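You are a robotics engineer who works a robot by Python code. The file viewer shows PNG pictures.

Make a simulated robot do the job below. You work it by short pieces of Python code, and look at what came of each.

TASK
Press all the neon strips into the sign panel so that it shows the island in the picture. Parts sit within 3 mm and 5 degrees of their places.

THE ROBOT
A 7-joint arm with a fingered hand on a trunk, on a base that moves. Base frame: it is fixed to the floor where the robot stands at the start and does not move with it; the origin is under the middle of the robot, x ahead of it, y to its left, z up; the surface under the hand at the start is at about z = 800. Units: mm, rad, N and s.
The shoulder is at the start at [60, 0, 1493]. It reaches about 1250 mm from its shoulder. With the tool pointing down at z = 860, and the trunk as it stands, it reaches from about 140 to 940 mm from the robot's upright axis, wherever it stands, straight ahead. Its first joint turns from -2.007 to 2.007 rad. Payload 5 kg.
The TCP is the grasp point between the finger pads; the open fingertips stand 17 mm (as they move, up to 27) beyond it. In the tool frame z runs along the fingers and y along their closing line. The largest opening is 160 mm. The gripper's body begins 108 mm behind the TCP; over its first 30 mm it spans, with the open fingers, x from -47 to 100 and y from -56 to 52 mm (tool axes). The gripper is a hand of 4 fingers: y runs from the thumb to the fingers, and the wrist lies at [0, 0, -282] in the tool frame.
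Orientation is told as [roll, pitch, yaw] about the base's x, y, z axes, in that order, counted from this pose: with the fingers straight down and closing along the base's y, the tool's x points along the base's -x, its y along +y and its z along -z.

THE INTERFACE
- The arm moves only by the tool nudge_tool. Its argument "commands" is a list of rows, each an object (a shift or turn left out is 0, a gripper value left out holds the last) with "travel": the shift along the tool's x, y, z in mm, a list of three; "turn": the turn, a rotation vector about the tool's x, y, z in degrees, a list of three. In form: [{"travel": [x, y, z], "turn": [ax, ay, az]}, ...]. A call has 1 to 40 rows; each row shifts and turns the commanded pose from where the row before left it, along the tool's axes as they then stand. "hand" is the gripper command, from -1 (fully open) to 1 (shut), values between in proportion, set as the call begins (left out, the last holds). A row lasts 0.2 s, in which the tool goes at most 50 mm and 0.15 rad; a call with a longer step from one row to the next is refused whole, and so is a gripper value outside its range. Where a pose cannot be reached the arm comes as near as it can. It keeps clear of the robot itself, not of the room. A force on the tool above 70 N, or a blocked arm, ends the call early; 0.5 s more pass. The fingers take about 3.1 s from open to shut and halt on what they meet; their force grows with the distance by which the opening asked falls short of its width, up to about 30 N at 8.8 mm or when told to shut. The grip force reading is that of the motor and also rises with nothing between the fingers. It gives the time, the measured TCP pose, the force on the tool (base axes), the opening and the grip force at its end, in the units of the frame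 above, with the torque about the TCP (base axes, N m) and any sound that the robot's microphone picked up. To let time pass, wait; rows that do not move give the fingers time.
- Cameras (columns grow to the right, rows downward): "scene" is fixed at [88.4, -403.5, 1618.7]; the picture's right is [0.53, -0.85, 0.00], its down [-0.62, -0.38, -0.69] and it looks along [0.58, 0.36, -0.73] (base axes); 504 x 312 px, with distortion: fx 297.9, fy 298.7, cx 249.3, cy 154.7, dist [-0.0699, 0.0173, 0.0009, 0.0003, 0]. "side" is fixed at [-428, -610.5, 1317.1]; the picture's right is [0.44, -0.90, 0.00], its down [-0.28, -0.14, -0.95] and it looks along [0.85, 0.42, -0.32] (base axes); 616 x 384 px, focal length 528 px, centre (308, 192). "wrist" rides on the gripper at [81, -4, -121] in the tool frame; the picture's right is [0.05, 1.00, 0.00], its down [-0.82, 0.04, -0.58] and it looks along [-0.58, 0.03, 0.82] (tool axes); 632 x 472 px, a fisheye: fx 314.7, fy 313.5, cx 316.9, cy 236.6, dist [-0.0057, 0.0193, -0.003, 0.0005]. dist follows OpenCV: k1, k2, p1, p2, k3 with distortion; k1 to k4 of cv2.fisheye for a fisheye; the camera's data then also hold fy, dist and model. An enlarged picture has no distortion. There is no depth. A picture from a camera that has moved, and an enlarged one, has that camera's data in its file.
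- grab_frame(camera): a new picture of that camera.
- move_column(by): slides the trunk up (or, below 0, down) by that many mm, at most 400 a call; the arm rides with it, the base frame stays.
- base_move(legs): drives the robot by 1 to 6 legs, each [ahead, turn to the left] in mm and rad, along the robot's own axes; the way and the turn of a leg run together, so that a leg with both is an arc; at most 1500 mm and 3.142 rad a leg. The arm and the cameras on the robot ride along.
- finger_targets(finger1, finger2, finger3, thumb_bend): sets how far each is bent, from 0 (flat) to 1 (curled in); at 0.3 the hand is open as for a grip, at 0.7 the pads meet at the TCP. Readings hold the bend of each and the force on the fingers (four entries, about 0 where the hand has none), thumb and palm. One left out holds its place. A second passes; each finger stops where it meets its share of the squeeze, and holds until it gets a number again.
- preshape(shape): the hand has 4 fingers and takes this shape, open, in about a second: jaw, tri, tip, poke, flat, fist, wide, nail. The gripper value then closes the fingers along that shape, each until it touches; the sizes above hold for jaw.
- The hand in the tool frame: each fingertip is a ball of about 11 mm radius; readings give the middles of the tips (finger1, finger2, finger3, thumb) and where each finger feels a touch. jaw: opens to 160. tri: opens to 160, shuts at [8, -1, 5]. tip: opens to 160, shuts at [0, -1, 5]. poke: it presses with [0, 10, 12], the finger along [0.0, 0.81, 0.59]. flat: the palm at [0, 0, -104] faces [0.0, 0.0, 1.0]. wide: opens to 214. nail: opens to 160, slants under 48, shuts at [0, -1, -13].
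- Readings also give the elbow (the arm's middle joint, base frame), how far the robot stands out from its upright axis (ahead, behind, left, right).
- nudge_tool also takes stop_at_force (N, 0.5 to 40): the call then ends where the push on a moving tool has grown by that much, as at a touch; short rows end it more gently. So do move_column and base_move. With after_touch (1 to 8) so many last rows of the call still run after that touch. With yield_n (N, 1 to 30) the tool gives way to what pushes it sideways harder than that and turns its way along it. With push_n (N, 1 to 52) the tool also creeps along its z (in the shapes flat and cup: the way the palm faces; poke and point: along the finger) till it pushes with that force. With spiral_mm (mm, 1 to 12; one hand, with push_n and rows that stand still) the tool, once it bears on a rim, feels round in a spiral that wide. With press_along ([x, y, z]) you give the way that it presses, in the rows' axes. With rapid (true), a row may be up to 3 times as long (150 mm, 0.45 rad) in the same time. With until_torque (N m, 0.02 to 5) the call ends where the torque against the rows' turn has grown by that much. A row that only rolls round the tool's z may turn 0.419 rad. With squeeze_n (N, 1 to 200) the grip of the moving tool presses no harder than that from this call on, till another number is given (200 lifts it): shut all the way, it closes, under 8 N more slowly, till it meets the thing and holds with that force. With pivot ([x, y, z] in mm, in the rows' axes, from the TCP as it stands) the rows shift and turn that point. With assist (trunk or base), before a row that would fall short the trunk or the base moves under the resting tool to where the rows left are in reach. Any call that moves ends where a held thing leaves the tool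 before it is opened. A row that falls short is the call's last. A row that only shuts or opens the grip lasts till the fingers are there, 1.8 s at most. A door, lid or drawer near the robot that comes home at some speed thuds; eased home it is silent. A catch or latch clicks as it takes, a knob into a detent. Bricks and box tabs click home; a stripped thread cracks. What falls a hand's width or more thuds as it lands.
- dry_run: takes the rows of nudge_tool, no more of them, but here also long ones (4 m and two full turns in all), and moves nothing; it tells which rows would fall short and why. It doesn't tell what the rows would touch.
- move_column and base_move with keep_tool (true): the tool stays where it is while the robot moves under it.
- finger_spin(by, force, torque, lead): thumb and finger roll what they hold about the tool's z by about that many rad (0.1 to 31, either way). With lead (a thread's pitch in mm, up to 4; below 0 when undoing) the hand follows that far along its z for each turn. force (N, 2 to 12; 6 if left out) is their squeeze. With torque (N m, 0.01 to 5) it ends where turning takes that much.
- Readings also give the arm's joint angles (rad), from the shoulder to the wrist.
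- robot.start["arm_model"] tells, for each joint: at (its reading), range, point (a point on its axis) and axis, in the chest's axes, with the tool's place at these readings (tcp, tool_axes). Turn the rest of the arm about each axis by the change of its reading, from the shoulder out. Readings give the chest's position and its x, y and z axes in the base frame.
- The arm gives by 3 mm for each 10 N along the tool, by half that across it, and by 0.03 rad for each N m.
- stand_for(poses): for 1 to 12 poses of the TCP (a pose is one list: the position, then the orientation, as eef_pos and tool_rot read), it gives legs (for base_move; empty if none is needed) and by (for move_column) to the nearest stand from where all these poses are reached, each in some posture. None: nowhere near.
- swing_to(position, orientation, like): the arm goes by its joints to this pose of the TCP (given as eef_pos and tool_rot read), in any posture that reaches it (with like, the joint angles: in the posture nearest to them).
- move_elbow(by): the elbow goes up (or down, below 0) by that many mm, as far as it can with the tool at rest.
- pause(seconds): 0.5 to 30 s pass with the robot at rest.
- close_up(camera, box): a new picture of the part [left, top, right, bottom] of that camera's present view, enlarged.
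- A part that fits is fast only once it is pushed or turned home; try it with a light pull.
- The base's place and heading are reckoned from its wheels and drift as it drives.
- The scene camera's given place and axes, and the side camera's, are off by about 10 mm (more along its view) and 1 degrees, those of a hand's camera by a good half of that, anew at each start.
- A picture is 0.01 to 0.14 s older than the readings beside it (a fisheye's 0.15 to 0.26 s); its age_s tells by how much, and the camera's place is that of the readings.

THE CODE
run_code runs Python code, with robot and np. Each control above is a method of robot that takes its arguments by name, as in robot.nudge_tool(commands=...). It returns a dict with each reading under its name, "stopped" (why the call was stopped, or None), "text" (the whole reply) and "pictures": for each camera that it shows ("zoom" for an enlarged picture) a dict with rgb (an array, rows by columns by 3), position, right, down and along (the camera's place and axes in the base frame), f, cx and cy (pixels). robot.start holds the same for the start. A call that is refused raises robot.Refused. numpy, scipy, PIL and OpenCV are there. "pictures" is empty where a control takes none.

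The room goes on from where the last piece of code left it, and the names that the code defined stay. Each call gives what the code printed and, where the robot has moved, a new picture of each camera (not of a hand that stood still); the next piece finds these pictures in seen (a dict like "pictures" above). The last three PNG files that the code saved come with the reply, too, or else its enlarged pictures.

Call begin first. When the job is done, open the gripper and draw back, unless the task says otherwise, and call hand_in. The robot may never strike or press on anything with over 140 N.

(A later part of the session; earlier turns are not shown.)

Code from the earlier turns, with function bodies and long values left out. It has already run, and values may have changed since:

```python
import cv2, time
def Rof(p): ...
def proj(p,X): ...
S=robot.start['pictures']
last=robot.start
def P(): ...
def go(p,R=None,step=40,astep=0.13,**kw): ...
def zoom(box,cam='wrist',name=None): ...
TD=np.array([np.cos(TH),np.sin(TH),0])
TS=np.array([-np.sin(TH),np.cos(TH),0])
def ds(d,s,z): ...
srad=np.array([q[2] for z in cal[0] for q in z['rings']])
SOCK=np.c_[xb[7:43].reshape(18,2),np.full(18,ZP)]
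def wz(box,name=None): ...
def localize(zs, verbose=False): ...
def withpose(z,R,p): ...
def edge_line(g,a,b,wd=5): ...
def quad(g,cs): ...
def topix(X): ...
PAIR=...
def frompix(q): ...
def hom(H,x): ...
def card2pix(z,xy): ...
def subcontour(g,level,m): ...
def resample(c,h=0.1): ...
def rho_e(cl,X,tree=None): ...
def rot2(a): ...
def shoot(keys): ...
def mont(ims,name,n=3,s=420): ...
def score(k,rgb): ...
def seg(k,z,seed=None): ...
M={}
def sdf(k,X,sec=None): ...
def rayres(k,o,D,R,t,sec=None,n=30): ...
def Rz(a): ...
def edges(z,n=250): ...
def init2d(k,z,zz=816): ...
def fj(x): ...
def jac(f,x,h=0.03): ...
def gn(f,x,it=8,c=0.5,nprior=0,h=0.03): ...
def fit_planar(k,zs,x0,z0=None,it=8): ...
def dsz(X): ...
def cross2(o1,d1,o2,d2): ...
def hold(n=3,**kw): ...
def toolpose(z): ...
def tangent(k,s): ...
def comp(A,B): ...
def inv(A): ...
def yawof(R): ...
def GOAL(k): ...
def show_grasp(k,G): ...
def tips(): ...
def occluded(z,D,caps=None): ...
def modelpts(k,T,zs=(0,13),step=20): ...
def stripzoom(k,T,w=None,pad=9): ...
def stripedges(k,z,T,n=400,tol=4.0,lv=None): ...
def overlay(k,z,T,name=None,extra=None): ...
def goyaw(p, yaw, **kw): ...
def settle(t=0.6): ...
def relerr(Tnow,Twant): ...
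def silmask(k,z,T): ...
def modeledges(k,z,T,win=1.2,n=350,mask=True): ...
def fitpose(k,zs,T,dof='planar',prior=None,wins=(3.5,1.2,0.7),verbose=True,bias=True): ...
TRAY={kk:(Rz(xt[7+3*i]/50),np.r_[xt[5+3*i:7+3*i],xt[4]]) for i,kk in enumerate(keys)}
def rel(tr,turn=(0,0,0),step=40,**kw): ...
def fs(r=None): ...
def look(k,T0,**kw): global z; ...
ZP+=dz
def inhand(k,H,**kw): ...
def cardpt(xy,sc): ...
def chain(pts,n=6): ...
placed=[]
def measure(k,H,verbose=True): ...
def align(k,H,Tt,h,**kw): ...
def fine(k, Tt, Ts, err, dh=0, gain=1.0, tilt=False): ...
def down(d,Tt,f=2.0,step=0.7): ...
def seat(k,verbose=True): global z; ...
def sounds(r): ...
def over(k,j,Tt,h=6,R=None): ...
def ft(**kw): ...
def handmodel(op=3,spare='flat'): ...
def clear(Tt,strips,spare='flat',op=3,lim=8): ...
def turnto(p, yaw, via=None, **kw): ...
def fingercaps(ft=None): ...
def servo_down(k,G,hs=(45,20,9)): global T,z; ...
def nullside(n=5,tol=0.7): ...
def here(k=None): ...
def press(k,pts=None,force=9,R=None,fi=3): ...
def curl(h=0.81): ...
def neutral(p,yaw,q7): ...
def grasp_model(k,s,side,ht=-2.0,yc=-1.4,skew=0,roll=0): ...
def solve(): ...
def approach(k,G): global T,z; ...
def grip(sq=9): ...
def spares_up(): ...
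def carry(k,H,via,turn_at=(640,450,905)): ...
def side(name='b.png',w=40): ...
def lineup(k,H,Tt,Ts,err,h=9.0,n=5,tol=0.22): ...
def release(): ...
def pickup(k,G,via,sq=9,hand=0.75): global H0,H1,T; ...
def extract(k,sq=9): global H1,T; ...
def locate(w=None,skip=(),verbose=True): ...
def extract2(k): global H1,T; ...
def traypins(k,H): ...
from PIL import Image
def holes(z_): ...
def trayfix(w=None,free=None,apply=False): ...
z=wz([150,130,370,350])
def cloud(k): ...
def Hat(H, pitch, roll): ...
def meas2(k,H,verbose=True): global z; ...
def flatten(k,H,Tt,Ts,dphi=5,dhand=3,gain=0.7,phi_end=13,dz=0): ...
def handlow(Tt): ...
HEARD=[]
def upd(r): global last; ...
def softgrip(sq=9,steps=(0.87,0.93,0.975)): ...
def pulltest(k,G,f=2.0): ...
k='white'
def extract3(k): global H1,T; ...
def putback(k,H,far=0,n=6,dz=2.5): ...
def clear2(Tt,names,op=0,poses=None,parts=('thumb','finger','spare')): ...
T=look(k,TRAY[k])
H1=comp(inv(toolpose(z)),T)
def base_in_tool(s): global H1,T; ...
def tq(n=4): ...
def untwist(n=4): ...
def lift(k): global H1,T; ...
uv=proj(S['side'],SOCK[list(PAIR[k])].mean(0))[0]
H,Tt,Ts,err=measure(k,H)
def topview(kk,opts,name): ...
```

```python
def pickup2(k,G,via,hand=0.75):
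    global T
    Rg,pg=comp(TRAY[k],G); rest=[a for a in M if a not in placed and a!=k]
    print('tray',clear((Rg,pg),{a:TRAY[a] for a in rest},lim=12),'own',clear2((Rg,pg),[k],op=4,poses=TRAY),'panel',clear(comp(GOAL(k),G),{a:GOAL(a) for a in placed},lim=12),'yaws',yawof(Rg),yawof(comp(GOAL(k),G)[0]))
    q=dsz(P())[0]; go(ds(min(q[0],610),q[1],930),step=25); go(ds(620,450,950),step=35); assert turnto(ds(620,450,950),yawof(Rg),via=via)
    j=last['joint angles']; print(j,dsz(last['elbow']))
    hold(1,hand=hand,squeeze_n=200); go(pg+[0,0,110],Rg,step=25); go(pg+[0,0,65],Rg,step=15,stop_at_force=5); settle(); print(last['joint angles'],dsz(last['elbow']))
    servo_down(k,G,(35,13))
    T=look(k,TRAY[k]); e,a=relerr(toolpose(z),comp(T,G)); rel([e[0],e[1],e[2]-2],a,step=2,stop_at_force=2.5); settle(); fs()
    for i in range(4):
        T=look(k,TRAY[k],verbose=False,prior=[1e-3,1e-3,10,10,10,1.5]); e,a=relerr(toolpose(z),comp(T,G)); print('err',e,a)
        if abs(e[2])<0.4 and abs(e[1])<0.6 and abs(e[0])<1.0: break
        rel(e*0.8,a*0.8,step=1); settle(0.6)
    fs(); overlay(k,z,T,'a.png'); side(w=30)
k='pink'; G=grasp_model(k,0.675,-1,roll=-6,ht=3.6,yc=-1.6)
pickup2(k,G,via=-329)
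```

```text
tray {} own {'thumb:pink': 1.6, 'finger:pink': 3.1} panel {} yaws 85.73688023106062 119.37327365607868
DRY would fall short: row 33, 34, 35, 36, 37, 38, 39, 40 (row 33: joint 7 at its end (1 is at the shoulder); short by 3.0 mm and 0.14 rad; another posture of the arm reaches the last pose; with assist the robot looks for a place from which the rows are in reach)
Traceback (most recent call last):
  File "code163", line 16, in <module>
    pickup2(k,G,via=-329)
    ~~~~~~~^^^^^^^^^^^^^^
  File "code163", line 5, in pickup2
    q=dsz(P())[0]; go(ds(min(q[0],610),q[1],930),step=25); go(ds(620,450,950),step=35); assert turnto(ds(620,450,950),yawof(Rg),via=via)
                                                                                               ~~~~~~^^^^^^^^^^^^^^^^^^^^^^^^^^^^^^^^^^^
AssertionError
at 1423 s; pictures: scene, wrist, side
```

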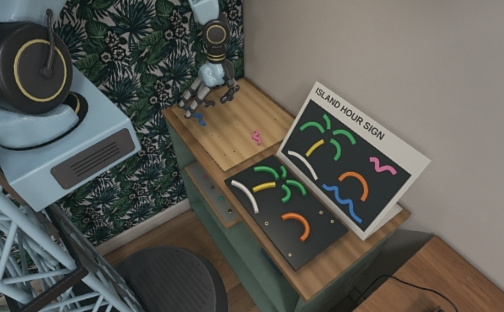

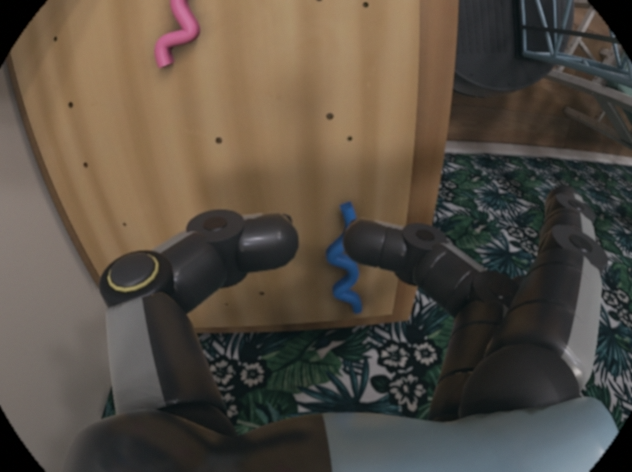

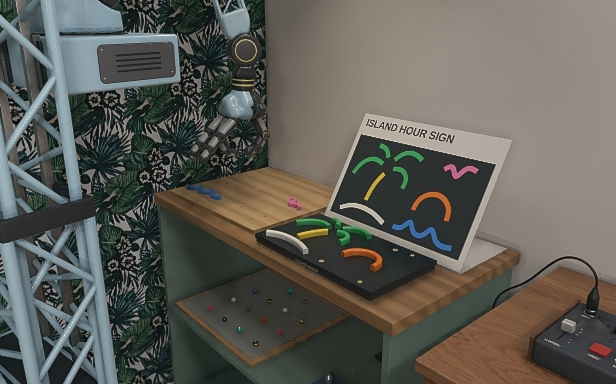

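```python
print(last['joint angles'])
assert turnto(ds(600,450,1020),-85,via=-142); print(last['joint angles'])
neutral(ds(600,450,1020),-85,0.0)
pickup2(k,G,via=-189)
```

```text
[-0.538, 0.909, -0.318, 2.093, -2.138, -0.361, -0.386]
[-0.988, 0.927, -0.813, 2.213, -1.817, -0.646, 1.991]
t 1432.5 pos [730.0, 174.1, 1019.4] rpy [ -0.17   0.   -84.97] F [0.8, -0.7, -0.8] T [0.05, 0.03, 0.01] gap 18.7 ff 0.2 stop None
[-0.449, 0.717, -0.164, 2.204, 0.44, 0.255, -0.417] [[ 449.31  421.2  1736.4 ]]
tray {} own {'thumb:pink': 1.6, 'finger:pink': 3.1} panel {} yaws 85.73688023106062 119.37327365607868
[-0.824, 1.002, -0.618, 2.122, 1.374, 0.522, 2.101] [[ 412.2   572.01 1629.7 ]]
[-0.574, 1.227, -0.668, 1.862, 1.232, 0.674, 2.091] [[ 521.98  522.91 1525.5 ]]
pink fit dx [-0.   -0.   -0.05 -1.72  0.17 -0.14] bias -0.01 mad 0.079 inl 0.98 n 296
err [ 0.57 -4.75 62.49] [-0.28 -0.33 -0.46]
pink fit dx [-0.   -0.    0.28 -1.97  0.66 -0.22] bias 0.02 mad 0.059 inl 0.99 n 247
err [-0.07 -0.25 36.98] [-0.41  0.23 -0.16]
pink fit dx [ 0.   -0.    0.26 -2.07 -0.39 -0.32] bias 0.06 mad 0.068 inl 0.97 n 225
err [ 0.01  0.1  12.75] [ 0.07 -0.12 -0.15]
pink fit dx [ 0.   -0.    0.79 -1.31  0.81  0.23] bias 0.05 mad 0.065 inl 0.99 n 226
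pos [787.6, 18.6, 817.8] F [0.09, 0.2, -0.05] T [-0.02, -0.01, 0.0] gap 18.7 ff 0.0 [0.0, 0.0, 0.0, 0.1, 0.1, 0.1] bend [0.02, 0.7, 0.01, 0.56] touch None
err [-0.74 -0.48  1.25] [ 0.06 -0.05  0.46]
err [0.05 0.52 0.22] [ 0.05 -0.04  0.41]
pos [788.4, 19.9, 816.4] F [-0.09, -0.2, -0.07] T [0.02, 0.0, 0.02] gap 18.7 ff 0.1 [0.0, 0.1, 0.0, 0.0, 0.0, 0.0] bend [0.02, 0.7, 0.01, 0.56] touch None
at 1454 s; pictures: scene, wrist, side, a.png, b.png
```

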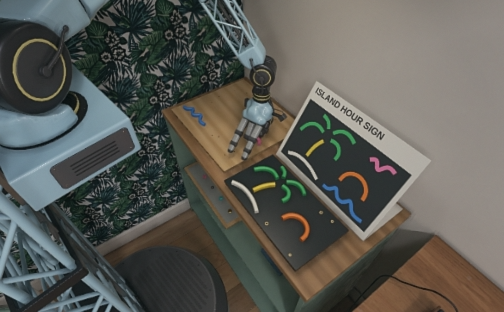

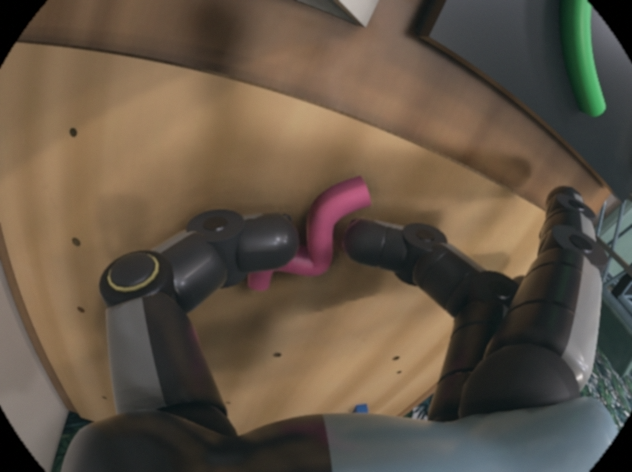

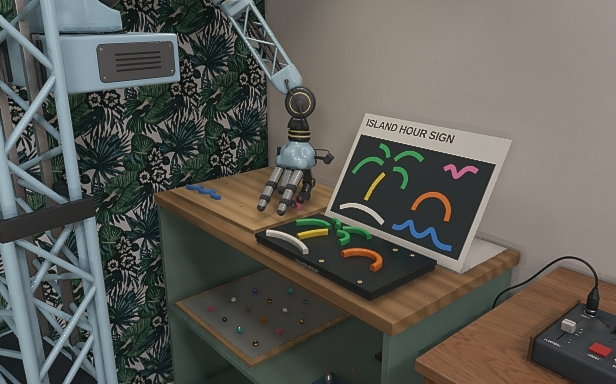

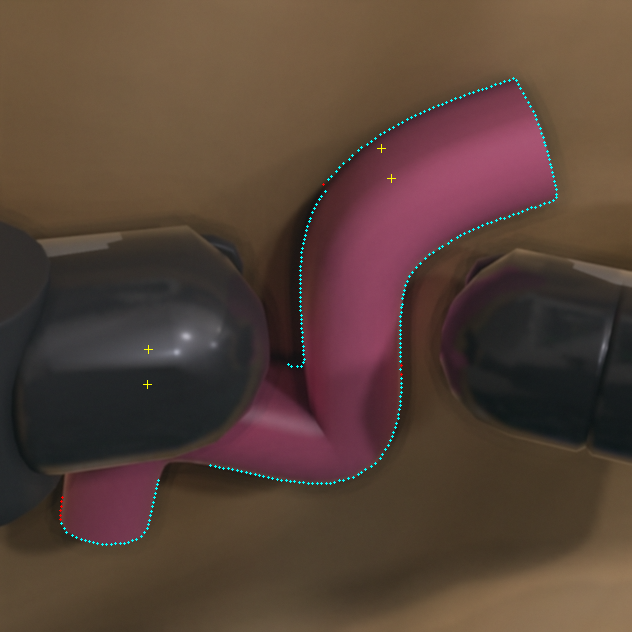

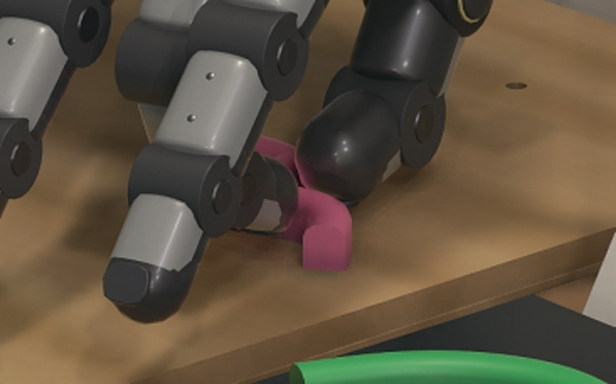

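```python
hold(6,hand=1.0,squeeze_n=9); settle(1.0); fs(); print(last['fingertips'])
if min(last['finger forces'][1],last['finger forces'][4])>4.5:
    untwist(); print(lift(k))
else: side(w=25)
```

```text
pos [787.7, 20.8, 815.8] F [-1.73, 0.21, 0.66] T [0.03, 0.01, -0.02] gap 4.3 ff 4.0 [0.1, 3.8, 0.1, 0.0, 1.9, 0.0] bend [0.19, 0.74, 0.19, 0.59] touch [None, [2.9, 4.8, -1.7], None, [-0.5, -7.3, -3.2]]
[[30.4, 104.3, -1.6], [-0.5, 12.7, -10.8], [-29.3, 104.8, -0.4], [-0.2, -16.1, -14.3]]
at 1457 s; pictures: scene, wrist, side, b.png
```

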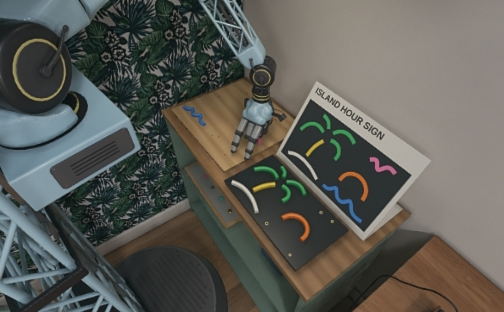

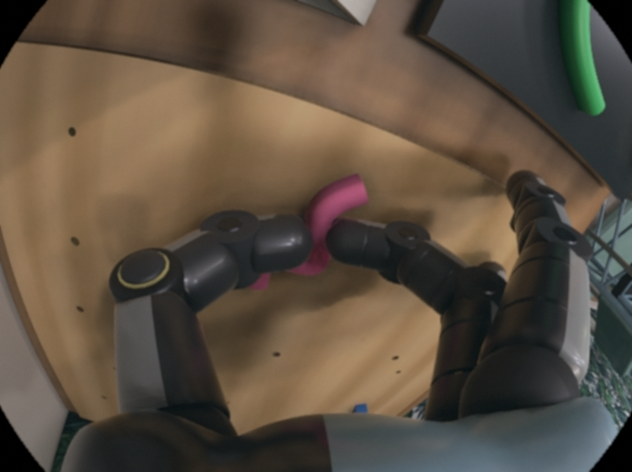

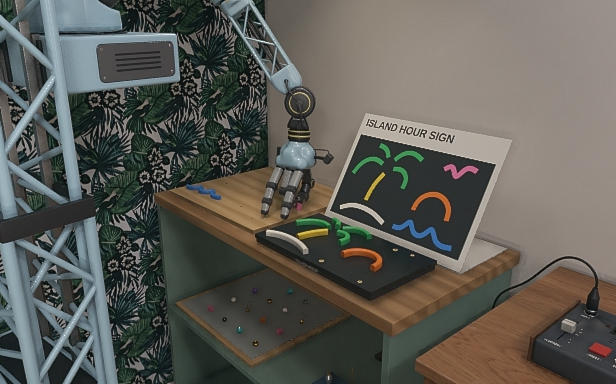

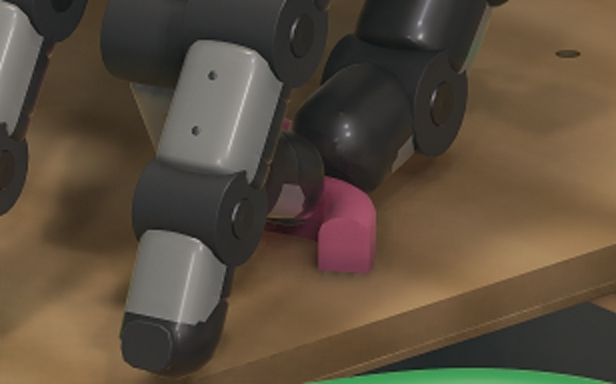

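```python
settle(1.5); fs()
def regrip(k,s,zb=3.7,yb=-1.6,sq=9,op=0.72):
    hold(4,hand=op,squeeze_n=200); settle(0.8); fs()
    for i in range(4):
        b=base_in_tool(s)
        if abs(b[2]-zb)<0.4 and abs(b[1]-yb)<0.5: break
        rel([b[0]*0.5,(b[1]-yb)*0.8,(b[2]-zb)*0.8],step=1); settle(0.6)
    hold(6,hand=1.0,squeeze_n=sq); settle(1.0); fs(); print(last['fingertips'])
if min(last['finger forces'][1],last['finger forces'][4])<4.5:
    regrip(k,0.675,zb=3.7,yb=-1.9)
side(w=25)
```

```text
pos [787.7, 20.8, 815.8] F [-2.0, 0.59, 0.14] T [-0.04, 0.02, -0.03] gap 4.3 ff 3.9 [0.0, 3.9, 0.0, 0.0, 1.8, 0.0] bend [0.19, 0.74, 0.19, 0.59] touch [None, [3.3, 4.9, -2.2], None, [-0.1, -7.2, -3.3]]
pos [788.1, 20.7, 815.7] F [0.04, -0.01, -0.27] T [0.02, 0.01, 0.01] gap 22.0 ff 0.2 [0.0, 0.1, 0.0, 0.0, 0.1, 0.1] bend [0.01, 0.7, 0.01, 0.55] touch None
base in tool [ 0.44 -1.83  3.86]
pos [787.8, 20.8, 815.8] F [-1.1, 0.62, 0.56] T [0.01, -0.04, -0.01] gap 4.2 ff 3.8 [0.0, 4.7, 0.0, 0.0, 3.3, 0.0] bend [0.19, 0.74, 0.18, 0.59] touch [None, [3.0, 5.1, -2.3], None, [-0.1, -7.1, -2.8]]
[[30.1, 104.0, 0.0], [-0.8, 12.2, -10.9], [-29.3, 105.0, -1.4], [0.1, -15.8, -14.2]]
at 1465 s; pictures: scene, wrist, side, b.png
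```

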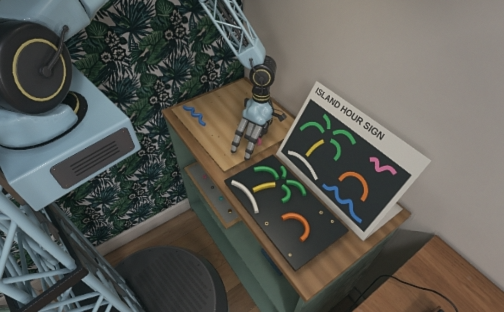

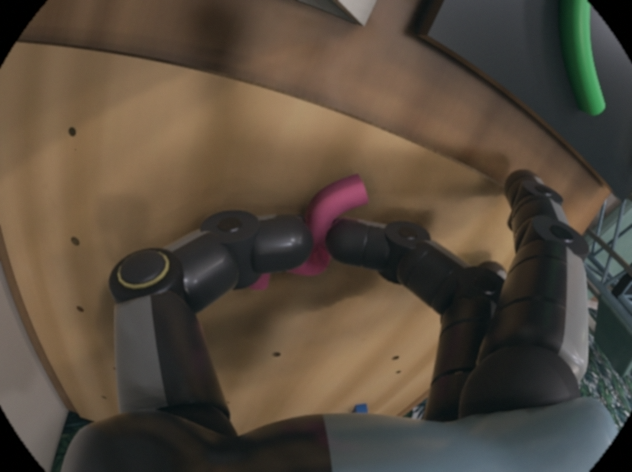

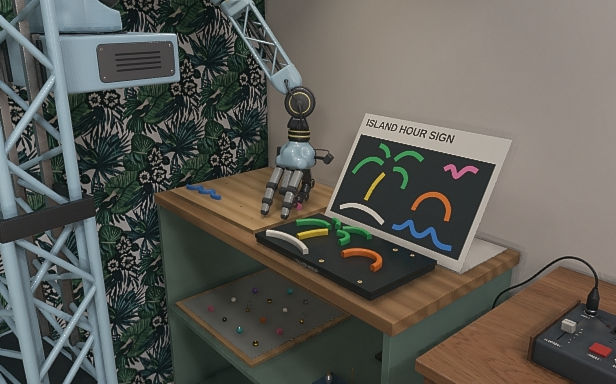

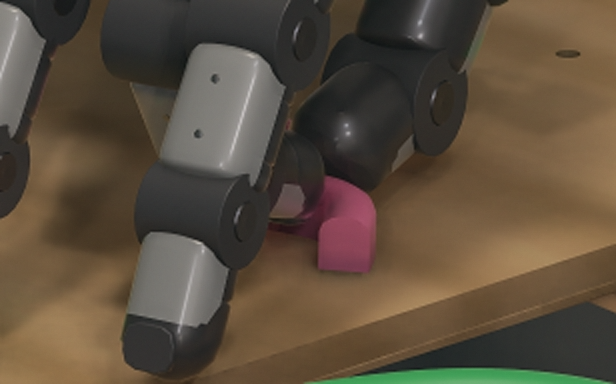

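```python
for zb,yb,sq in ((3.1,-1.4,10),(3.7,-1.0,10),(4.2,-1.4,10)):
    regrip(k,0.675,zb=zb,yb=yb,sq=sq)
    if (last['finger forces'][1]+last['finger forces'][4])/2>5.5: break
side(w=25)
```

```text
pos [788.1, 20.6, 815.7] F [0.01, 0.03, 0.03] T [-0.01, 0.0, -0.01] gap 22.5 ff 0.0 [0.1, 0.0, 0.0, 0.1, 0.1, 0.0] bend [0.02, 0.7, 0.03, 0.55] touch None
base in tool [ 0.53 -1.83  3.86]
base in tool [ 0.57 -1.84  3.79]
base in tool [-0.12 -0.97  2.66]
base in tool [-0.51 -1.71  3.31]
pos [788.3, 19.5, 816.5] F [-1.38, 0.97, 0.68] T [0.01, 0.0, -0.03] gap 4.0 ff 10.0 [0.0, 8.6, 0.1, 0.0, 7.3, 0.0] bend [0.27, 0.73, 0.24, 0.86] touch [None, [4.7, 5.9, -2.4], None, [-1.4, -6.9, -1.7]]
[[29.4, 94.3, 4.3], [-0.4, 12.6, -11.4], [-30.3, 97.2, 4.8], [0.3, -15.8, -13.5]]
at 1474 s; pictures: scene, wrist, side, b.png
```

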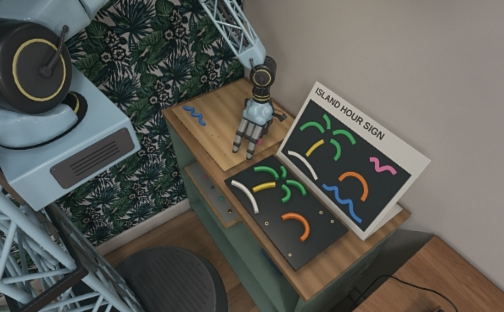

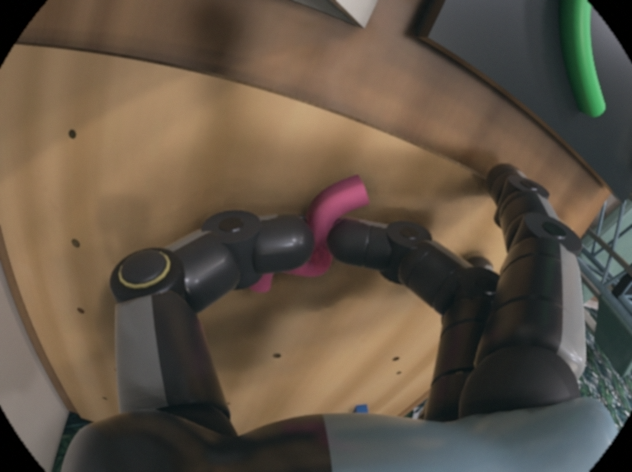

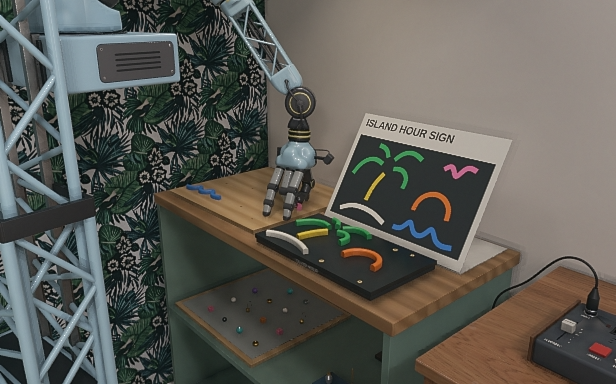

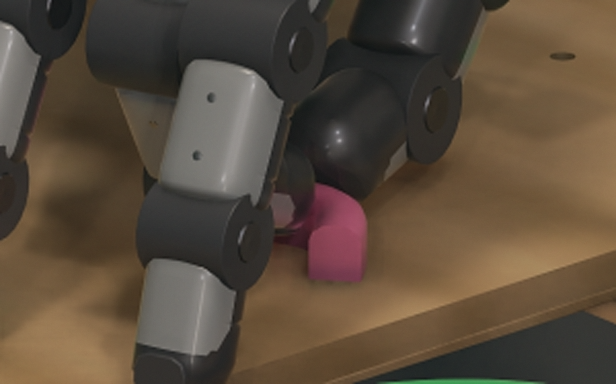

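```python
untwist(); ok=lift(k); print(ok)
if ok:
    spares_up(); H1=inhand(k,H1); overlay(k,z,comp(toolpose(z),H1),'a.png'); side()
```

```text
pos [788.3, 19.5, 816.5] F [-1.2, 0.96, 1.08] T [0.01, -0.01, -0.08] gap 4.0 ff 9.8 [0.0, 8.6, 0.0, 0.0, 7.3, 0.0] bend [0.27, 0.73, 0.24, 0.86] touch [None, [4.2, 6.1, -1.9], None, [-1.5, -6.2, -1.9]]
pos [788.3, 20.0, 815.9] F [1.86, -0.35, 0.78] T [0.04, -0.03, -0.06] gap 4.0 ff 10.3 [0.1, 7.5, 0.0, 0.1, 10.4, 0.1] bend [0.27, 0.74, 0.24, 0.59] touch [None, [4.8, 5.5, -2.6], None, [-1.1, -7.1, -2.2]]
   twist -0.087 dx -4.1
pos [787.0, 19.7, 816.0] F [-0.44, -0.21, 0.74] T [0.03, -0.05, -0.03] gap 4.2 ff 5.3 [0.1, 5.5, 0.0, 0.0, 5.0, 0.1] bend [0.21, 0.74, 0.22, 0.59] touch [None, [-1.1, 5.3, -2.3], None, [-1.2, -8.6, -3.2]]
   twist 0.000 dx -0.2
pink fit dx [ 0.    0.    1.23 -1.97  0.78  0.21] bias -0.00 mad 0.046 inl 0.97 n 178
pos [787.7, 19.1, 819.0] F [-0.89, 1.19, 0.42] T [0.02, -0.01, -0.03] gap 4.5 ff 4.7 [0.0, 5.6, 0.0, 0.0, 4.0, 0.1] bend [0.21, 0.74, 0.22, 0.59] touch [None, [0.9, 3.5, -2.1], None, [-0.3, -8.0, -4.3]]
pos [787.0, 20.3, 818.4] F [0.71, -0.5, -0.2] T [0.0, 0.04, -0.02] gap 4.5 ff 4.9 [0.0, 4.3, 0.1, 0.1, 4.8, 0.1] bend [0.21, 0.74, 0.22, 0.59] touch [None, [0.8, 3.8, -1.6], None, [-0.7, -8.2, -2.1]]
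in hand [ -3.34 -12.33   3.43] change [-4.34 -0.37  0.22] tilt [0.33 1.82]
roots [-0.31 -0.87 -0.28 -0.39 -0.71  1.71] tips [-0.79 -0.8  -6.96 -0.88 -0.64 -4.97] tilt [ 4.17 -0.62]
pos [787.2, 20.4, 821.5] F [-0.01, -0.54, -0.38] T [0.01, -0.02, 0.03] gap 4.0 ff 4.9 [0.0, 3.9, 0.0, 0.0, 3.7, 0.0] bend [0.21, 0.74, 0.21, 0.59] touch [None, [-0.7, 4.1, -2.1], None, [0.4, -7.2, -3.0]]
in hand [ -3.19 -12.61   3.73] change [ 0.33  1.3  -0.14] tilt [-0.97  2.16]
roots [0.64 0.22 3.81 0.74 0.21 6.26] tips [ 0.17  0.15 -2.88  0.28  0.14 -0.42] tilt [3.98 0.54]
pos [786.6, 20.7, 824.3] F [-0.16, -0.01, -0.27] T [0.04, -0.01, 0.01] gap 3.8 ff 4.2 [0.1, 4.0, 0.1, 0.0, 3.8, 0.0] bend [0.21, 0.74, 0.21, 0.59] touch [None, [-1.0, 3.3, -1.2], None, [-0.1, -8.0, -3.0]]
in hand [ -3.19 -12.7    3.55] change [ 0.77 -0.64 -0.12] tilt [-0.32  2.92]
roots [ 0.05 -0.73  5.75  0.09 -0.73  7.49] tips [-0.32 -0.73 -0.94 -0.27 -0.73  0.8 ] tilt [3.15 0.02]
pos [786.3, 19.8, 825.0] F [-0.1, -0.01, -0.19] T [0.0, -0.02, -0.02] gap 3.8 ff 4.5 [0.1, 4.0, 0.0, 0.1, 3.8, 0.0] bend [0.21, 0.74, 0.21, 0.59] touch [None, [-0.5, 4.5, -2.2], None, [0.3, -8.3, -3.6]]
in hand [ -3.23 -12.69   3.62] change [-0.01 -0.01 -0.02] tilt [-0.32  2.91]
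roots [ 0.11 -0.92  8.13  0.22 -0.99  9.88] tips [-0.26 -0.93  1.44 -0.15 -0.99  3.19] tilt [3.13 0.05]
pos [786.3, 19.6, 828.1] F [-0.07, 0.16, -0.06] T [-0.05, -0.04, 0.0] gap 3.8 ff 5.2 [0.0, 4.1, 0.0, 0.1, 3.8, 0.0] bend [0.21, 0.74, 0.21, 0.59] touch [None, [-0.9, 3.9, -1.6], None, [0.5, -8.2, -2.9]]
in hand [ -3.07 -12.73   3.42] change [ 0.27  0.41 -0.05] tilt [-0.72  3.18]
roots [ 0.08 -0.5   9.89  0.2  -0.56 11.76] tips [-0.26 -0.56  3.19 -0.15 -0.62  5.07] tilt [2.93 0.53]
pos [786.5, 19.8, 843.3] F [0.55, -0.23, -0.43] T [0.02, 0.03, 0.0] gap 3.8 ff 4.3 [0.1, 4.0, 0.1, 0.0, 3.8, 0.1] bend [0.21, 0.74, 0.21, 0.59] touch [None, [-1.1, 3.9, -1.9], None, [0.5, -7.9, -2.9]]
pink fit dx [-0.86 -1.13 -0.09  0.06  0.16 -0.32] bias -0.02 mad 0.030 inl 0.98 n 168
in hand [ -3.24 -12.81   3.73] change [1.2  0.73 0.17] tilt [-1.47  4.38]
True
pos [786.5, 19.8, 843.3] F [-0.09, -0.11, -0.31] T [0.02, -0.01, 0.04] gap 129.3 ff 4.1 [0.1, 4.0, 0.1, 0.1, 3.9, 0.0] bend [0.01, 0.74, 0.01, 0.59] touch [None, [-0.6, 4.0, -2.2], None, [0.6, -7.6, -2.8]]
[[29.3, 124.5, -13.1], [0.5, 11.0, -11.3], [-30.1, 124.8, -15.0], [-0.1, -17.3, -14.0]]
pink fit dx [ 0.14 -0.87 -0.13 -0.04  0.12  0.07] bias -0.01 mad 0.027 inl 0.99 n 168
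in hand [ -3.36 -12.75   3.67] change [ 0.86 -0.23  0.1 ] tilt [-1.25  5.23]
at 1497 s; pictures: scene, wrist, side, a.png, b.png
```

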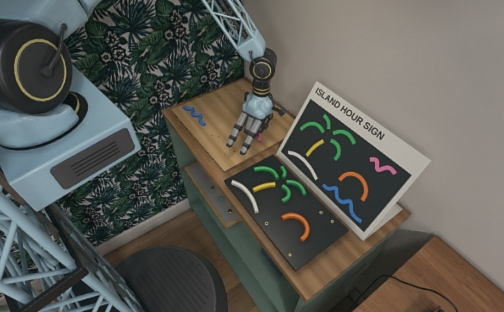

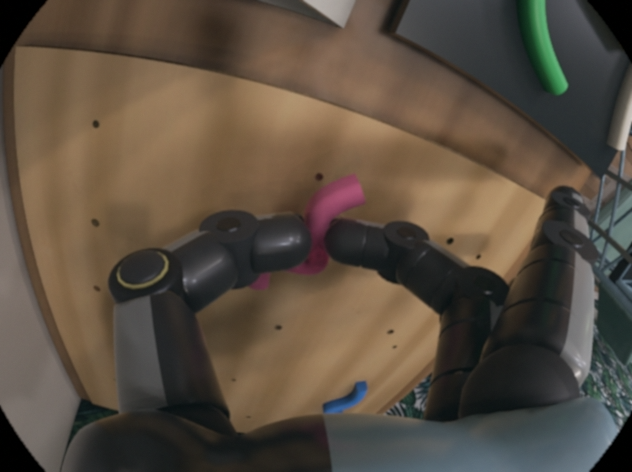

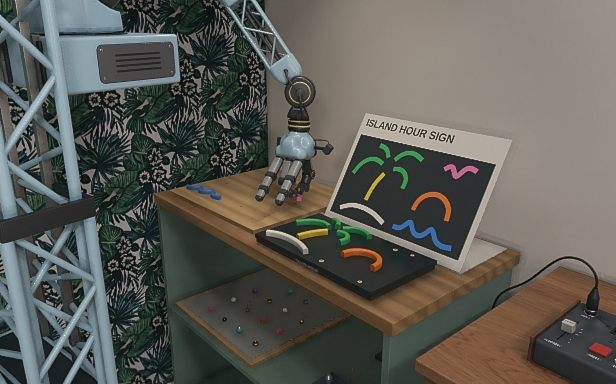

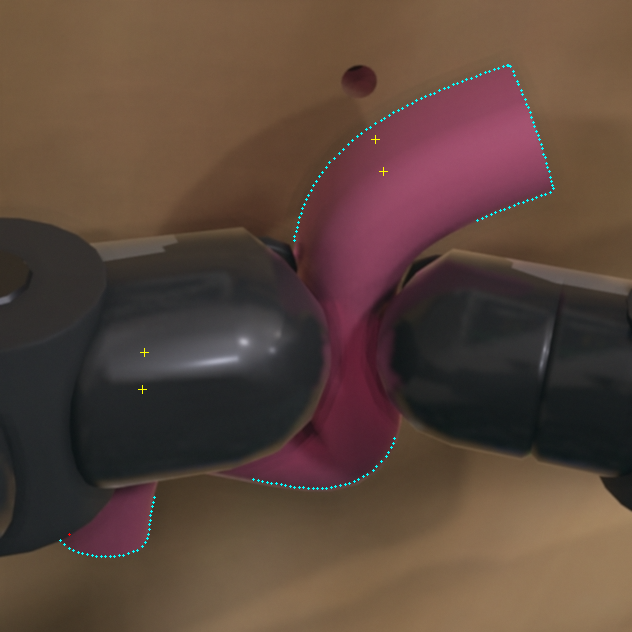

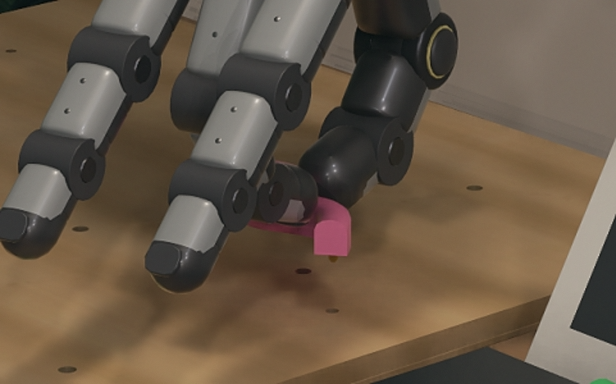

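```python
Rp,pp=comp(GOAL(k),inv(H1)); print(dsz(pp),yawof(Rp),clear((Rp,pp),{a:GOAL(a) for a in placed},lim=25))
go(P()+[0,0,35],step=8); go(ds(660,340,900),step=15)
H,Tt,Ts,err=carry(k,H1,via=34,turn_at=(630,330,905)); fs()
H,Tt,Ts,err=lineup(k,H,Tt,Ts,err); handlow(Tt)
overlay(k,z,comp(toolpose(z),H),'a.png'); side(w=30)
```

```text
[[689.17 -76.75 829.94]] 117.24752973285345 {'thumb:card': 24.7}
pos [547.0, -322.2, 896.4] F [0.06, -0.03, -0.21] T [-0.01, 0.02, -0.01] gap 129.3 ff 3.5 [0.0, 3.5, 0.0, 0.0, 3.4, 0.0] bend [0.01, 0.74, 0.01, 0.59] touch [None, [-1.1, 4.1, -1.7], None, [0.2, -8.1, -2.2]]
[0.08, 1.243, -0.778, 1.988, 1.532, 0.723, 0.531] [[ 638.24  232.48 1519.3 ]]
pink fit dx [-0.8   1.94 -0.16  0.1  -0.5   0.09] bias 0.03 mad 0.030 inl 1.00 n 164
in hand [ -2.87 -12.62   3.58] change [-2.09 -0.17  0.16] tilt [-1.09  3.15]
landmark gB OpenCV(4.12.0) /io/opencv/modules/calib3d/src/undistort.dispatch.cpp:347: error: (-215:Assertion failed) CV_IS_MAT(_src) && CV_IS_MAT(_dst) && (_src->rows == 1 || _src->cols == 1) && (_dst->rows == 1 || _dst->cols == 1) && _src->cols + _src->rows - 1 == _dst->rows + _dst->cols - 1 && (CV_MAT_TYPE(_src->type) == CV_32FC2 || CV_MAT_TYPE(_src->type) == CV_64FC2) && (CV_MAT_TYPE(_dst->type) == CV_32FC2 || CV_MAT_TYPE(_dst->type) == CV_64FC2) in function 'cvUndistortPointsInternal'

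loc sockets 1 strip pts 0 dr mrad [-0.09 -0.01  0.08] dp [-0.06 -0.1  -0.09] rms 0.01
pink fit dx [-0.73 -0.26  0.07  0.14 -0.29  0.44] bias 0.04 mad 0.029 inl 1.00 n 163
in hand [ -2.56 -12.58   3.14] change [-0.1   0.78 -0.03] tilt [-1.86  3.04]
pin tips minus sockets (d,s,z) [ 1.51 -0.18 18.13  1.6  -0.16 18.52] strip rot [-0.62 -0.31  0.12] height 25.33
landmark gB OpenCV(4.12.0) /io/opencv/modules/calib3d/src/undistort.dispatch.cpp:347: error: (-215:Assertion failed) CV_IS_MAT(_src) && CV_IS_MAT(_dst) && (_src->rows == 1 || _src->cols == 1) && (_dst->rows == 1 || _dst->cols == 1) && _src->cols + _src->rows - 1 == _dst->rows + _dst->cols - 1 && (CV_MAT_TYPE(_src->type) == CV_32FC2 || CV_MAT_TYPE(_src->type) == CV_64FC2) && (CV_MAT_TYPE(_dst->type) == CV_32FC2 || CV_MAT_TYPE(_dst->type) == CV_64FC2) in function 'cvUndistortPointsInternal'

loc sockets 1 strip pts 2 dr mrad [0.06 0.38 0.05] dp [ 0.41 -0.46  0.44] rms 0.3
pink fit dx [-0.    0.07 -0.01 -0.    0.03 -0.13] bias 0.04 mad 0.030 inl 1.00 n 162
in hand [ -2.58 -12.61   3.26] change [-0.06 -0.03  0.01] tilt [-1.83  2.98]
pin tips minus sockets (d,s,z) [0.74 0.01 5.06 0.78 0.01 5.23] strip rot [-0.19  0.11  0.05] height 12.15
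pos [599.8, -343.3, 839.0] F [-0.06, -0.24, 0.12] T [-0.02, -0.01, 0.02] gap 129.3 ff 3.5 [0.1, 3.6, 0.0, 0.0, 3.4, 0.0] bend [0.01, 0.74, 0.01, 0.59] touch [None, [-0.7, 4.0, -2.2], None, [0.1, -7.4, -2.3]]
pink fit dx [-0.07 -0.04  0.03  0.03 -0.05  0.08] bias 0.03 mad 0.032 inl 1.00 n 163
in hand [ -2.53 -12.61   3.18] change [-0.    0.08 -0.02] tilt [-1.92  2.98]
pin tips minus sockets (d,s,z) [-0.53  0.04  1.83 -0.43  0.05  2.01] strip rot [-0.25 -0.    0.14] height 8.92
pink fit dx [ 0.07  0.02 -0.03 -0.03  0.04 -0.08] bias 0.04 mad 0.030 inl 1.00 n 161
in hand [ -2.58 -12.6    3.26] change [ 0.01 -0.07  0.02] tilt [-1.85  2.99]
pin tips minus sockets (d,s,z) [-0.33  1.01  1.21 -0.26  1.03  1.33] strip rot [-0.14  0.08  0.09] height 8.27
pink fit dx [-0.09 -0.11  0.04  0.06 -0.08  0.16] bias 0.02 mad 0.034 inl 1.00 n 163
in hand [ -2.48 -12.62   3.1 ] change [ 0.05  0.13 -0.03] tilt [-1.97  3.04]
pin tips minus sockets (d,s,z) [ 0.1  -0.22  1.84 -0.16 -0.26  2.02] strip rot [-0.24  0.03 -0.35] height 8.93
pink fit dx [-0.1   0.    0.03  0.05 -0.07  0.12] bias 0.02 mad 0.033 inl 1.00 n 164
in hand [ -2.4  -12.62   2.97] change [-0.05  0.09 -0.02] tilt [-2.06  2.99]
pin tips minus sockets (d,s,z) [ 1.06 -1.02  2.62  1.17 -1.    2.84] strip rot [-0.33 -0.1   0.15] height 9.73
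pink fit dx [-0.13 -0.06  0.07  0.04 -0.07  0.12] bias 0.01 mad 0.033 inl 1.00 n 163
in hand [ -2.32 -12.62   2.85] change [-0.01  0.15 -0.06] tilt [-2.21  2.99]
pin tips minus sockets (d,s,z) [-0.18 -0.21  2.26 -0.01 -0.18  2.6 ] strip rot [-0.5  -0.13  0.22] height 9.43
   {'thumb': (13.9, [700.0, -62.0]), 'finger': (15.1, [681.0, -86.0]), 'body': (89.6, [696.0, -73.0]), 'spare': (17.9, [637.0, -187.0])} {}
at 1520 s; pictures: scene, wrist, side, a.png, b.png
```

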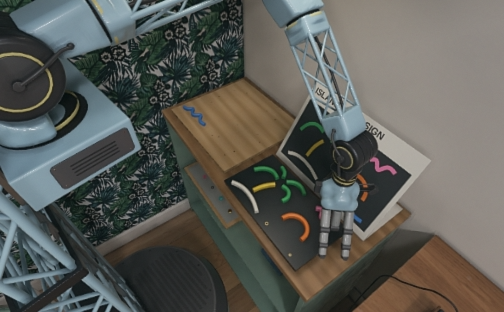

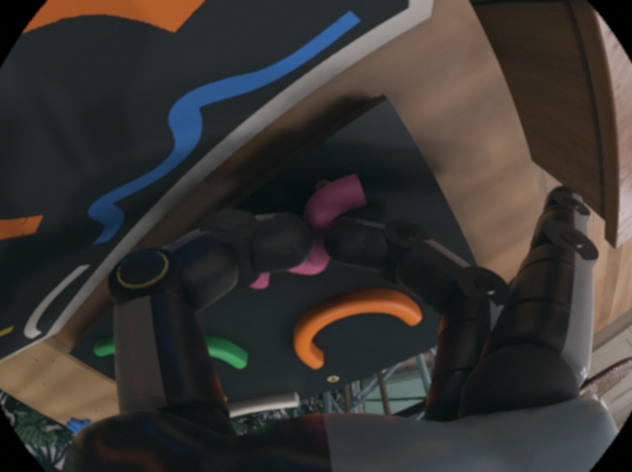

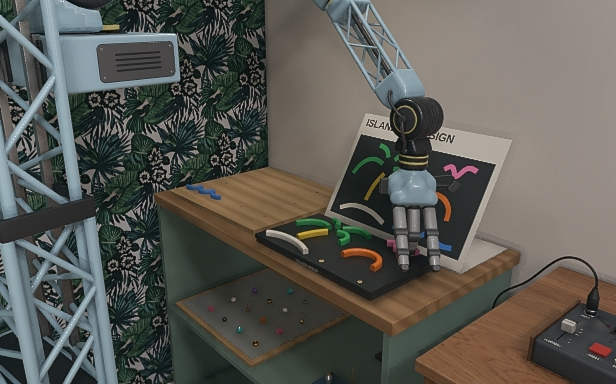

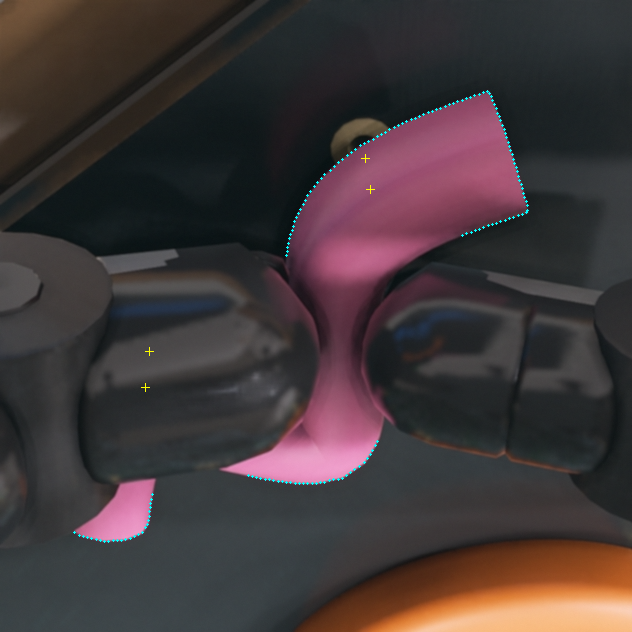

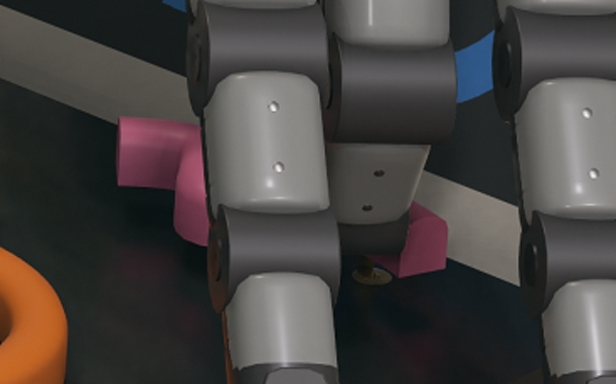

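```python
wl,n=locate(); j=PAIR[k][1]; u=proj(wl,SOCK[j])[0]; zz=wz([u[0]-25,u[1]-25,u[0]+25,u[1]+25]); zz=withpose(zz,Rof(wl),wl['position']) if np.allclose(Rof(zz),Rof(wl),atol=0.01) else zz
o=zz['rgb'].copy(); th=np.linspace(0,2*np.pi,60)
for q in proj(zz,SOCK[j]+1.04*srad[j]*np.c_[np.cos(th),np.sin(th),0*th]): cv2.circle(o,(int(q[0]),int(q[1])),1,(0,255,255),-1)
Image.fromarray(o).save('a.png')
down(Ts[1][2]-ZP-3.5,Tt,f=2,step=0.5); H,Tt,Ts,err=measure(k,H); side(w=20)
```

```text
loc sockets 1 strip pts 2 dr mrad [-0.31 -0.02  0.05] dp [ 0.97 -1.65 -0.07] rms 0.51
pos [598.5, -344.0, 832.1] F [0.81, 0.08, 1.26] T [0.01, 0.01, 0.02] gap 128.9 ff 3.9 [0.0, 3.7, 0.0, 0.0, 4.3, 0.0] bend [0.01, 0.74, 0.01, 0.59] touch [None, [-4.1, 3.3, -1.7], None, [-0.2, -8.3, -2.9]]
loc sockets 1 strip pts 4 dr mrad [-1.04  1.06 -1.16] dp [ 0.99 -1.13  0.66] rms 0.74
pink fit dx [-4.88 -5.11 -0.18  0.34 -0.43 -0.17] bias 0.03 mad 0.025 inl 1.00 n 151
in hand [ -1.77 -12.73   3.  ] change [2.29 6.67 0.47] tilt [-8.86  5.21]
pin tips minus sockets (d,s,z) [ 0.59 -1.06 -4.83  0.38 -0.99 -1.93] strip rot [-5.42 -5.23 -0.04] height 3.56
at 1523 s; pictures: scene, wrist, side, a.png, b.png
```

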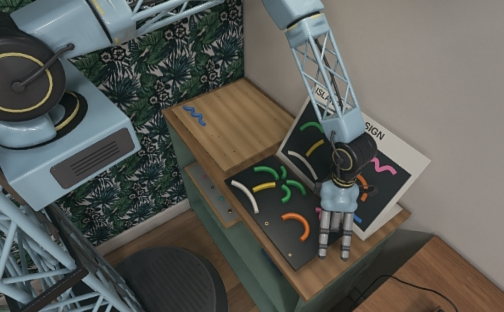

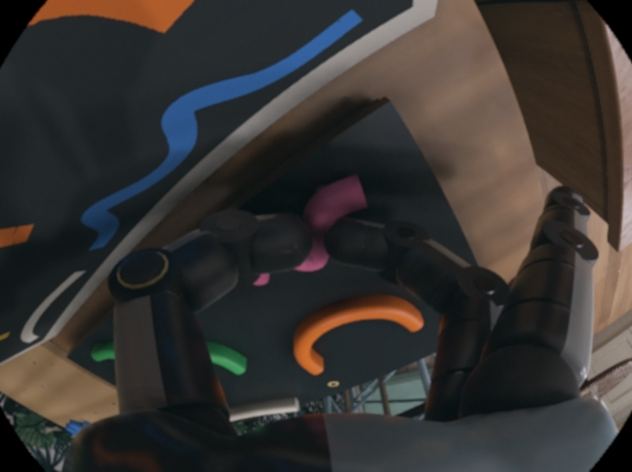

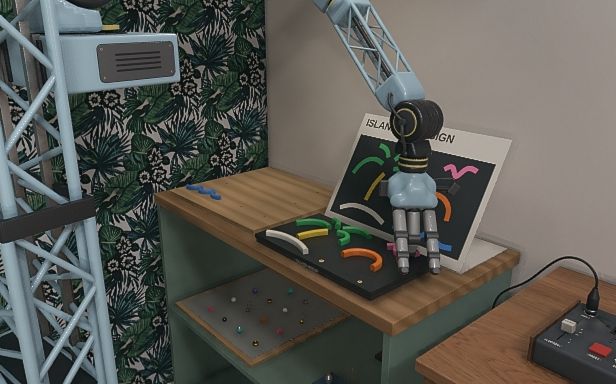

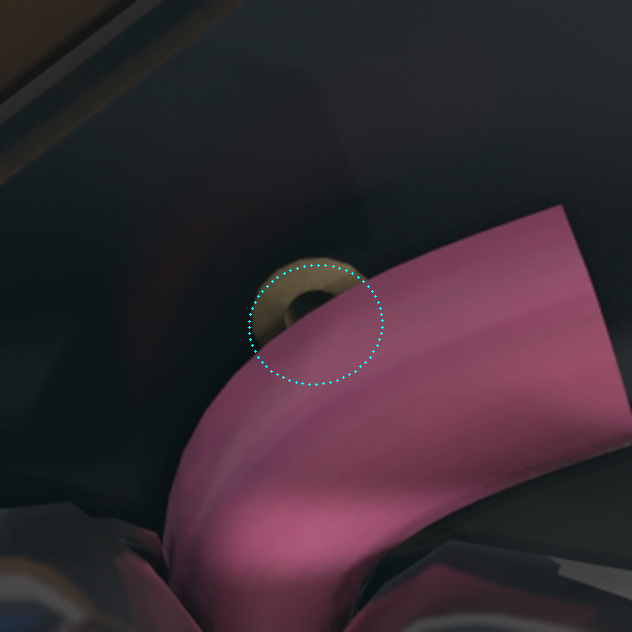

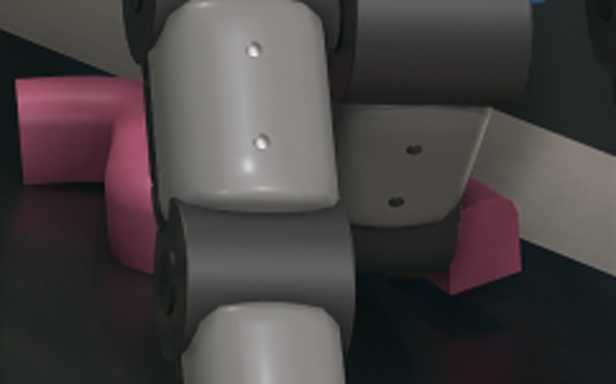

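```python
rel(Tt[0].T@(0.1*TD+0.6*TS+np.array([0,0,0.6])),step=0.5); settle(0.8); fs(); H,Tt,Ts,err=measure(k,H)
X=cloud(k)@Ts[0].T+Ts[1]; print('low body',X[:-2,2].min()-ZP)
overlay(k,z,comp(toolpose(z),H),'a.png'); side(w=20)
uvs=proj(S['scene'],SOCK[list(PAIR[k])].mean(0))[0]; _=zoom([uvs[0]-20,uvs[1]-12,uvs[0]+20,uvs[1]+12],'scene','c.png')
```

```text
pos [598.5, -344.1, 832.1] F [0.23, -0.14, 0.79] T [-0.02, -0.01, 0.02] gap 128.9 ff 3.5 [0.0, 3.8, 0.0, 0.0, 3.6, 0.0] bend [0.01, 0.74, 0.01, 0.59] touch [None, [-4.3, 4.1, -1.7], None, [0.0, -8.6, -3.3]]
loc sockets 1 strip pts 4 dr mrad [-0.96  1.05 -1.13] dp [ 0.95 -1.15  0.7 ] rms 0.8
pink fit dx [-0.29 -0.24  0.14  0.14 -0.16  0.24] bias 0.01 mad 0.026 inl 1.00 n 150
in hand [ -1.58 -12.77   2.75] change [ 0.07  0.38 -0.12] tilt [-9.22  5.3 ]
pin tips minus sockets (d,s,z) [ 0.82 -1.17 -4.63  0.71 -1.08 -1.56] strip rot [-5.7  -5.47  0.1 ] height 3.84
low body 0.06562332984856312
at 1524 s; pictures: scene, wrist, side, a.png, b.png, c.png
```

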